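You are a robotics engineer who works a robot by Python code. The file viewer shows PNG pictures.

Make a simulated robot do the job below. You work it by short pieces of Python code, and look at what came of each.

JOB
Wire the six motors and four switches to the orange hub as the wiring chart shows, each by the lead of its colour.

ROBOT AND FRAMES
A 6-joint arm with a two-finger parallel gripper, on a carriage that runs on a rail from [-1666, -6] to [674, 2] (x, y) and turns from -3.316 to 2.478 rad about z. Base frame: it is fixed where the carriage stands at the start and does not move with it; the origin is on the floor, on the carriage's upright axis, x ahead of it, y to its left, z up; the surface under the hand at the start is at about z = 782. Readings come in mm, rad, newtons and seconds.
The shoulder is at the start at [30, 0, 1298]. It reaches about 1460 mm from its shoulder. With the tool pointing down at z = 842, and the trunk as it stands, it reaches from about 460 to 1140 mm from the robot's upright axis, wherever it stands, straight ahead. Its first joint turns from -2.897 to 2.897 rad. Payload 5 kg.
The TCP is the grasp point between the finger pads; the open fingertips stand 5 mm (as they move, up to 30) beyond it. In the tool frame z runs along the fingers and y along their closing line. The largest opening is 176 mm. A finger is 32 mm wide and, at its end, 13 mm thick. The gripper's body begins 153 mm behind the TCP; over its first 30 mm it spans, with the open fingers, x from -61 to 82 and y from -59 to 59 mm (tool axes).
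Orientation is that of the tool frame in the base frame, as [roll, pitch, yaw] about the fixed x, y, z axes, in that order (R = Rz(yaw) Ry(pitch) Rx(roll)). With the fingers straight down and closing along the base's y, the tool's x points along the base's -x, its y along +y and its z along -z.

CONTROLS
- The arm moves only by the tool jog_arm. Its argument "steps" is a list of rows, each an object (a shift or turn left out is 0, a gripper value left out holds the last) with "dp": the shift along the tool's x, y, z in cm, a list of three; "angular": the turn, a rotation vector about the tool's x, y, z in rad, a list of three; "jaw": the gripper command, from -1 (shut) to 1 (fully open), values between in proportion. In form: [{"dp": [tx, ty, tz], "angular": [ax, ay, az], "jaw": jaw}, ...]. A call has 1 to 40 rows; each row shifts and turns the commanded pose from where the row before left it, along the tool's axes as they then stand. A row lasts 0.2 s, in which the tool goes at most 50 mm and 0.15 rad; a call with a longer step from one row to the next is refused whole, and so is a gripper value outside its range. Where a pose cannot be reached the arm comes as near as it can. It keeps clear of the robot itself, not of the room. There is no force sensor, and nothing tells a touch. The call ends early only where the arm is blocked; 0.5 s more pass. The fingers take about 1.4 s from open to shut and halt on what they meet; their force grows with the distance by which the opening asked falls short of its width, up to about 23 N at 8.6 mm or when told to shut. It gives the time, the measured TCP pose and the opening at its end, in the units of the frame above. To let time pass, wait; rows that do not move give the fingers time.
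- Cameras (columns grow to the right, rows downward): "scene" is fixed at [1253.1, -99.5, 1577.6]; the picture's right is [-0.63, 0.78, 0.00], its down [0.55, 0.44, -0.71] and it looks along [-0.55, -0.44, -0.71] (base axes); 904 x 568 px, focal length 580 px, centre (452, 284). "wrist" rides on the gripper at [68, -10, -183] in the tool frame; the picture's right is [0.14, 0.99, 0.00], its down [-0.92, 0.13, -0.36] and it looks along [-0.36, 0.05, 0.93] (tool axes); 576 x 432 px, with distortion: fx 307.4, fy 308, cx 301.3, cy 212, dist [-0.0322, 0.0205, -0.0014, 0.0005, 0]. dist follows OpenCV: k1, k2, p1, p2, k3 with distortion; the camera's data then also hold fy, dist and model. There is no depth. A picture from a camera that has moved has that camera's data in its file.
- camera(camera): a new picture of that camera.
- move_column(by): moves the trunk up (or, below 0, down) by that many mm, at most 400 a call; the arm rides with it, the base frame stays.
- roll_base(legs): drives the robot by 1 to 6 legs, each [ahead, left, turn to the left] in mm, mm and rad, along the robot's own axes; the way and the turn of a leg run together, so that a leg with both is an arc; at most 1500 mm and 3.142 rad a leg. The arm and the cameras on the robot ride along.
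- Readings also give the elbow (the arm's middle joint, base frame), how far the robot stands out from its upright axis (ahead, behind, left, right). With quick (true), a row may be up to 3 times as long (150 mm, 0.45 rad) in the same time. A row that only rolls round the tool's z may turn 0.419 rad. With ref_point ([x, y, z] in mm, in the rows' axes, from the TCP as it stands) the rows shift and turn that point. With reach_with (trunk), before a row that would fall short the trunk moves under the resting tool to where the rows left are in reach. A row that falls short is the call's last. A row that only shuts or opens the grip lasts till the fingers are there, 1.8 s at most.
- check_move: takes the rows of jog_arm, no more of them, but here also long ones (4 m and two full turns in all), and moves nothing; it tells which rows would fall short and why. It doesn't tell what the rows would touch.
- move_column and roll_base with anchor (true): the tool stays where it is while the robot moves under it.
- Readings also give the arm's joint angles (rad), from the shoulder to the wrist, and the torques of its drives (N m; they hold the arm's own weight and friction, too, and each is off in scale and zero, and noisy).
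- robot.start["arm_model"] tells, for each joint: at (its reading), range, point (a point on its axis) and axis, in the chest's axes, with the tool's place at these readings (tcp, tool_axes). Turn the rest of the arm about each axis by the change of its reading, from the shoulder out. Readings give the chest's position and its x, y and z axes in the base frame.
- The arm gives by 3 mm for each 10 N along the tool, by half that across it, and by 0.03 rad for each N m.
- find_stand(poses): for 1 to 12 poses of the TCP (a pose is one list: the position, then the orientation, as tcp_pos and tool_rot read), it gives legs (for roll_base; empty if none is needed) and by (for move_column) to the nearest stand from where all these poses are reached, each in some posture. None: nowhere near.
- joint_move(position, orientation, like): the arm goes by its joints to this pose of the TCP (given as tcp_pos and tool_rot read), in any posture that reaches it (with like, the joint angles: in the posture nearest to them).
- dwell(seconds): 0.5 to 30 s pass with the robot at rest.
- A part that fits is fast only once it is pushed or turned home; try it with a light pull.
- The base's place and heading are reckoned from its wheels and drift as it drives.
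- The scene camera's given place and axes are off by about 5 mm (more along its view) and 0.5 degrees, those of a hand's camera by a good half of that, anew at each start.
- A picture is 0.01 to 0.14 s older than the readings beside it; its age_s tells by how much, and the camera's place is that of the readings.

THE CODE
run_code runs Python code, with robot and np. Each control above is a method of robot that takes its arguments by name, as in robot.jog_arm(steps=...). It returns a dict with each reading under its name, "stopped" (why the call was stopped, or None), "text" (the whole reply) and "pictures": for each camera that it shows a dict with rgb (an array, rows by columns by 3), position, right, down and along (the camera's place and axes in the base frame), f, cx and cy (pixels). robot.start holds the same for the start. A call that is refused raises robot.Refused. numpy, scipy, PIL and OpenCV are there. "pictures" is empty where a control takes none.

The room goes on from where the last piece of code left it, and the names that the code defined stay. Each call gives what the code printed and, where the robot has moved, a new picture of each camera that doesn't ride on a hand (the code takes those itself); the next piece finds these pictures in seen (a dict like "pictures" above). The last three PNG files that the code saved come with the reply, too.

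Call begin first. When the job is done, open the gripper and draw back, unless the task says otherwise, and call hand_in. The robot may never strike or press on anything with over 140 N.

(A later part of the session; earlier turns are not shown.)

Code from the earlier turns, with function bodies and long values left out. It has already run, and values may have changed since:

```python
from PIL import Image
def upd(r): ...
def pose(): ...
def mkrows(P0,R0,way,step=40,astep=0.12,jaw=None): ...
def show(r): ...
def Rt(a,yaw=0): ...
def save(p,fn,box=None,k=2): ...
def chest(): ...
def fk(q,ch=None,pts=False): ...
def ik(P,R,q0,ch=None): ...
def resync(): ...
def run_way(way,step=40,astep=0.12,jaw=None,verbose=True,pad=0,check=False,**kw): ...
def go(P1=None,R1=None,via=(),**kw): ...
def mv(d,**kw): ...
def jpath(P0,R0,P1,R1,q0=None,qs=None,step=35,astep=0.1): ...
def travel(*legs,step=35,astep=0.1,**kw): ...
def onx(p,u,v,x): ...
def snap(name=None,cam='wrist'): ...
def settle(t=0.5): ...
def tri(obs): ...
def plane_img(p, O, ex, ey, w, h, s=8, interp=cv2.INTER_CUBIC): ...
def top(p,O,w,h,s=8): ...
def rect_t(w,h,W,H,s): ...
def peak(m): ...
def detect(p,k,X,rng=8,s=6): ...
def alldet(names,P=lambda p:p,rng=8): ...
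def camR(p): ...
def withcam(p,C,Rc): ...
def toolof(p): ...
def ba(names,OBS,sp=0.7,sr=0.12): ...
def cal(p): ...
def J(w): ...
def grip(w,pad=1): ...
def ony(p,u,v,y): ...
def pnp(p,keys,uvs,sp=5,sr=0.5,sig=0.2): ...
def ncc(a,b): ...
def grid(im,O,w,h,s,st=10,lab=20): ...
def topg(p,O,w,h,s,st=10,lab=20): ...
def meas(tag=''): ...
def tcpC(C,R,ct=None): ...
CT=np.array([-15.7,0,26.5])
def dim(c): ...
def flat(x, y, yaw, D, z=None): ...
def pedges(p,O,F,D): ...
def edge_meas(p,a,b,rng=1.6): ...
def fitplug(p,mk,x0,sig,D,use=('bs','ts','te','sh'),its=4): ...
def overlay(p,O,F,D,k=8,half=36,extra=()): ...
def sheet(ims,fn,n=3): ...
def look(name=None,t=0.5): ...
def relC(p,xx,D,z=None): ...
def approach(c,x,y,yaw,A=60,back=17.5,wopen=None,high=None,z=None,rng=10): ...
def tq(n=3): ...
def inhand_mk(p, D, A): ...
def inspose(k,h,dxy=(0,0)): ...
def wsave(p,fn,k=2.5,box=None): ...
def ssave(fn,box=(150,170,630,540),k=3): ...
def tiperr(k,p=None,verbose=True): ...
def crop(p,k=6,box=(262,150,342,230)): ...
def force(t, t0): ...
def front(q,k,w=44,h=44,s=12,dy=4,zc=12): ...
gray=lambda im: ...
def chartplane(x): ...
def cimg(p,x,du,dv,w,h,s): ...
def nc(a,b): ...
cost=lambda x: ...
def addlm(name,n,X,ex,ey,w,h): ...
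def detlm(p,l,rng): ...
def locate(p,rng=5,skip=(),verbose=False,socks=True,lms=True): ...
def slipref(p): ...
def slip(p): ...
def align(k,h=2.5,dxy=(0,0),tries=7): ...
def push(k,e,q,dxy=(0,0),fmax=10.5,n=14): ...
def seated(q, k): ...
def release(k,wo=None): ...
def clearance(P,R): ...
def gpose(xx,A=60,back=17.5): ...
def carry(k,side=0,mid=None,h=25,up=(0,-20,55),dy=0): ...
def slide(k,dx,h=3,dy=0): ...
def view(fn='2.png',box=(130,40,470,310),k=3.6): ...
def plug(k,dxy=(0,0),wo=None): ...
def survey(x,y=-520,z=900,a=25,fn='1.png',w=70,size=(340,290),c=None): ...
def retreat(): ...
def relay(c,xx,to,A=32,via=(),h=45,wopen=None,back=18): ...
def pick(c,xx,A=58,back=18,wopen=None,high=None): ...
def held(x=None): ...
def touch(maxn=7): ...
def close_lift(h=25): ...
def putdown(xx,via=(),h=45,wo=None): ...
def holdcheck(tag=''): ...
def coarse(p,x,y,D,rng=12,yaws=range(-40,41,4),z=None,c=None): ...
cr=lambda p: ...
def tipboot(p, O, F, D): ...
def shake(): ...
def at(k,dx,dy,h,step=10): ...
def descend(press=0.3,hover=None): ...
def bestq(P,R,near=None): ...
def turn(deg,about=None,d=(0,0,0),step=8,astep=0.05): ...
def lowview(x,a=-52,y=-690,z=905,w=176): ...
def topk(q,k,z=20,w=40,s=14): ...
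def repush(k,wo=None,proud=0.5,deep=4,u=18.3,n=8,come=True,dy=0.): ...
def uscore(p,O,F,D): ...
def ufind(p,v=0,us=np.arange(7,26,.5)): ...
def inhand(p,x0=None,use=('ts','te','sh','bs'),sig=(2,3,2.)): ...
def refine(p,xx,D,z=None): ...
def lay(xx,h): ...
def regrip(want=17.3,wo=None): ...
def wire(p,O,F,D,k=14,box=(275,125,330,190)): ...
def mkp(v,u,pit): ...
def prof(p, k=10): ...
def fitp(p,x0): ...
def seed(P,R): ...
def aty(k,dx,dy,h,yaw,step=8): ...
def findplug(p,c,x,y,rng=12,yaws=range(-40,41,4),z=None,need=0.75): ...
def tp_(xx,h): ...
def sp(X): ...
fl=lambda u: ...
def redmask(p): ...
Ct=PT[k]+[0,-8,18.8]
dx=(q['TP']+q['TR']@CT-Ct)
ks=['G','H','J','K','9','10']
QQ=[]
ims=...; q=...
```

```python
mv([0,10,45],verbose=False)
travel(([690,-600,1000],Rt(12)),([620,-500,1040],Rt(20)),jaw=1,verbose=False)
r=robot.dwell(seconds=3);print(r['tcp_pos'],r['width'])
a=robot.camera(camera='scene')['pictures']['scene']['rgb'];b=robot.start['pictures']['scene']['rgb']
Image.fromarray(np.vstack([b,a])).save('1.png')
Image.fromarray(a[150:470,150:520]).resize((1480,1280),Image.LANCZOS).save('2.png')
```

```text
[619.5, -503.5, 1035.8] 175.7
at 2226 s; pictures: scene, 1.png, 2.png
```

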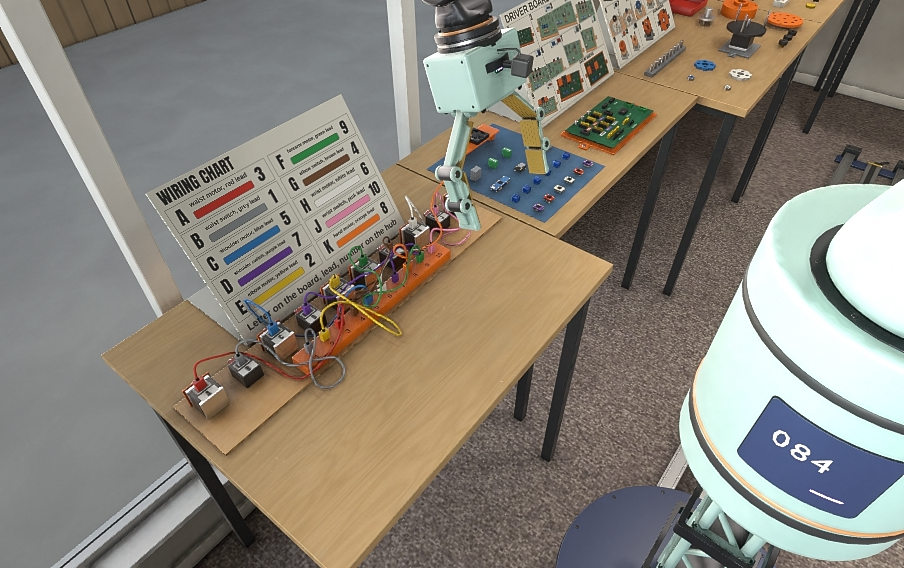

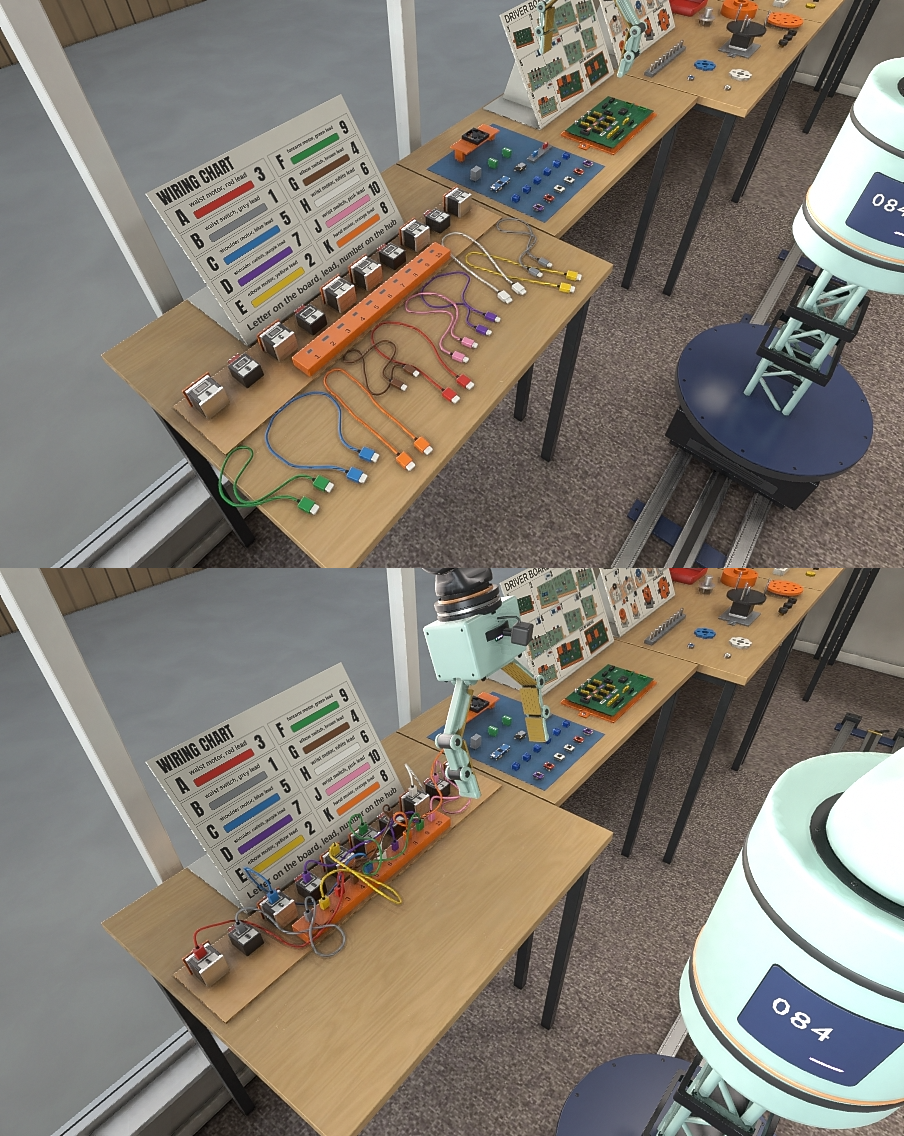

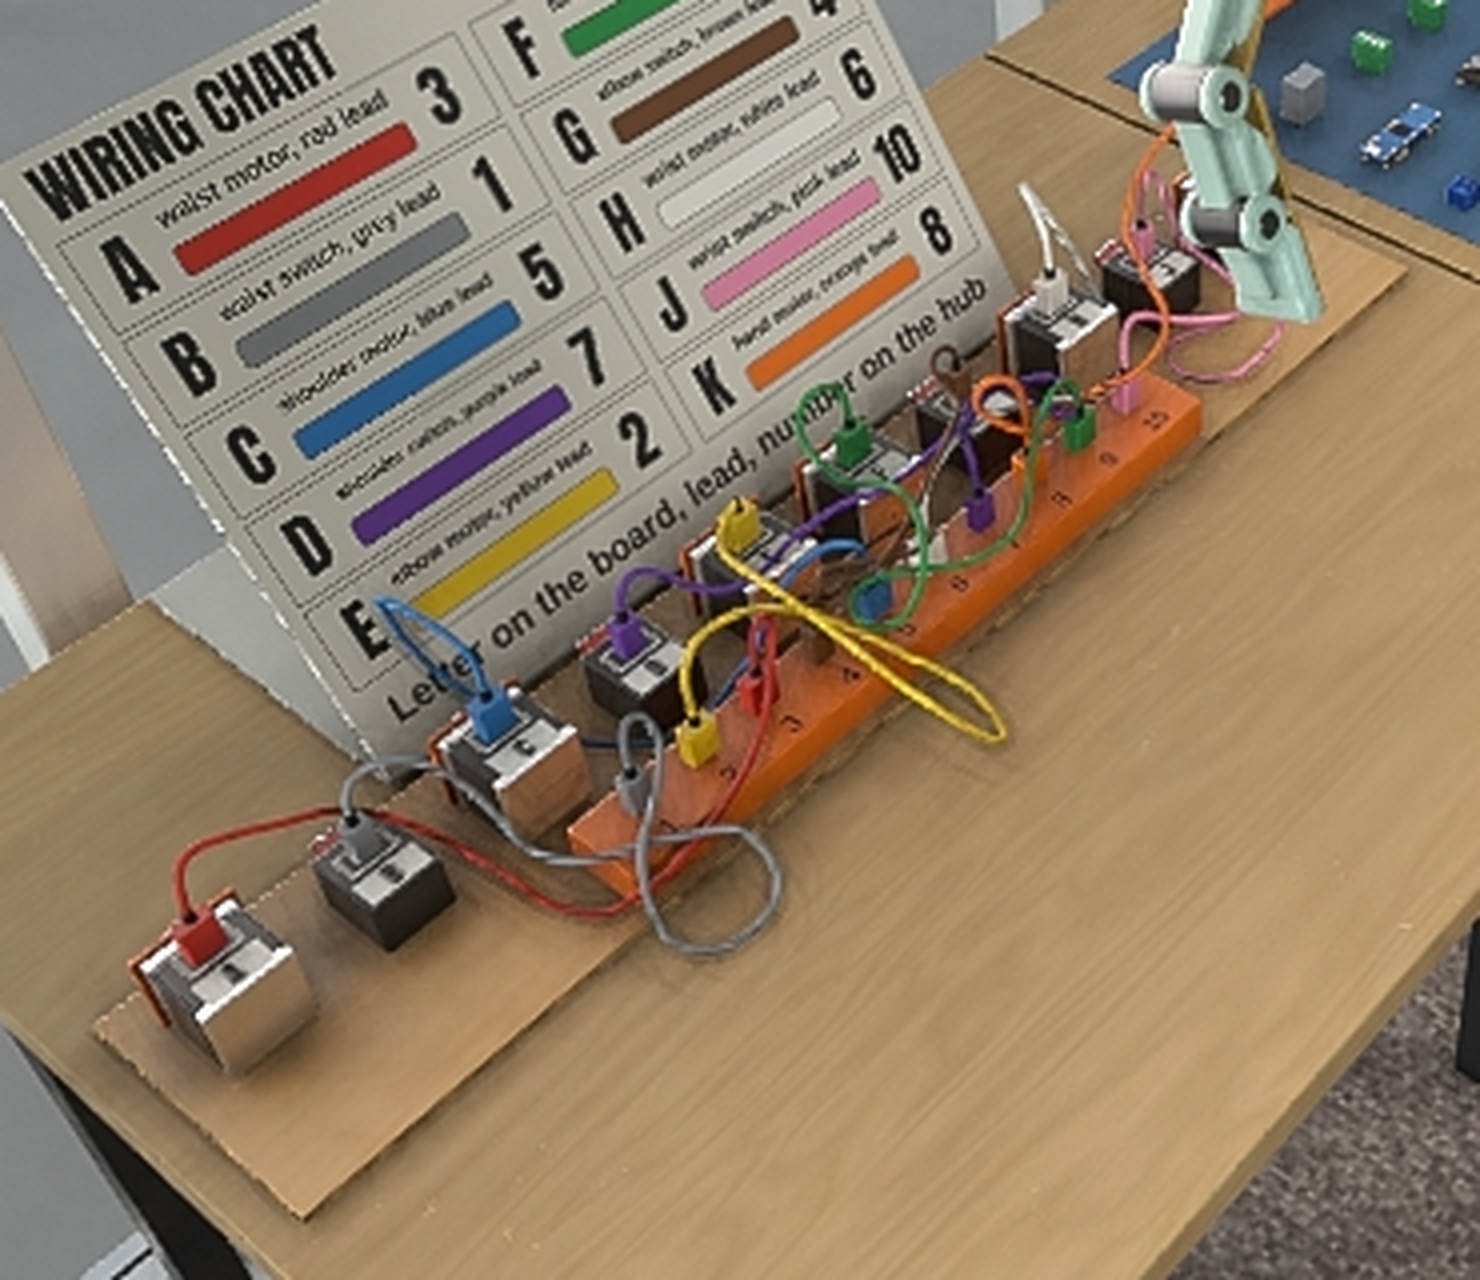

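Request:
hand_in()

```text
Handed in.
```

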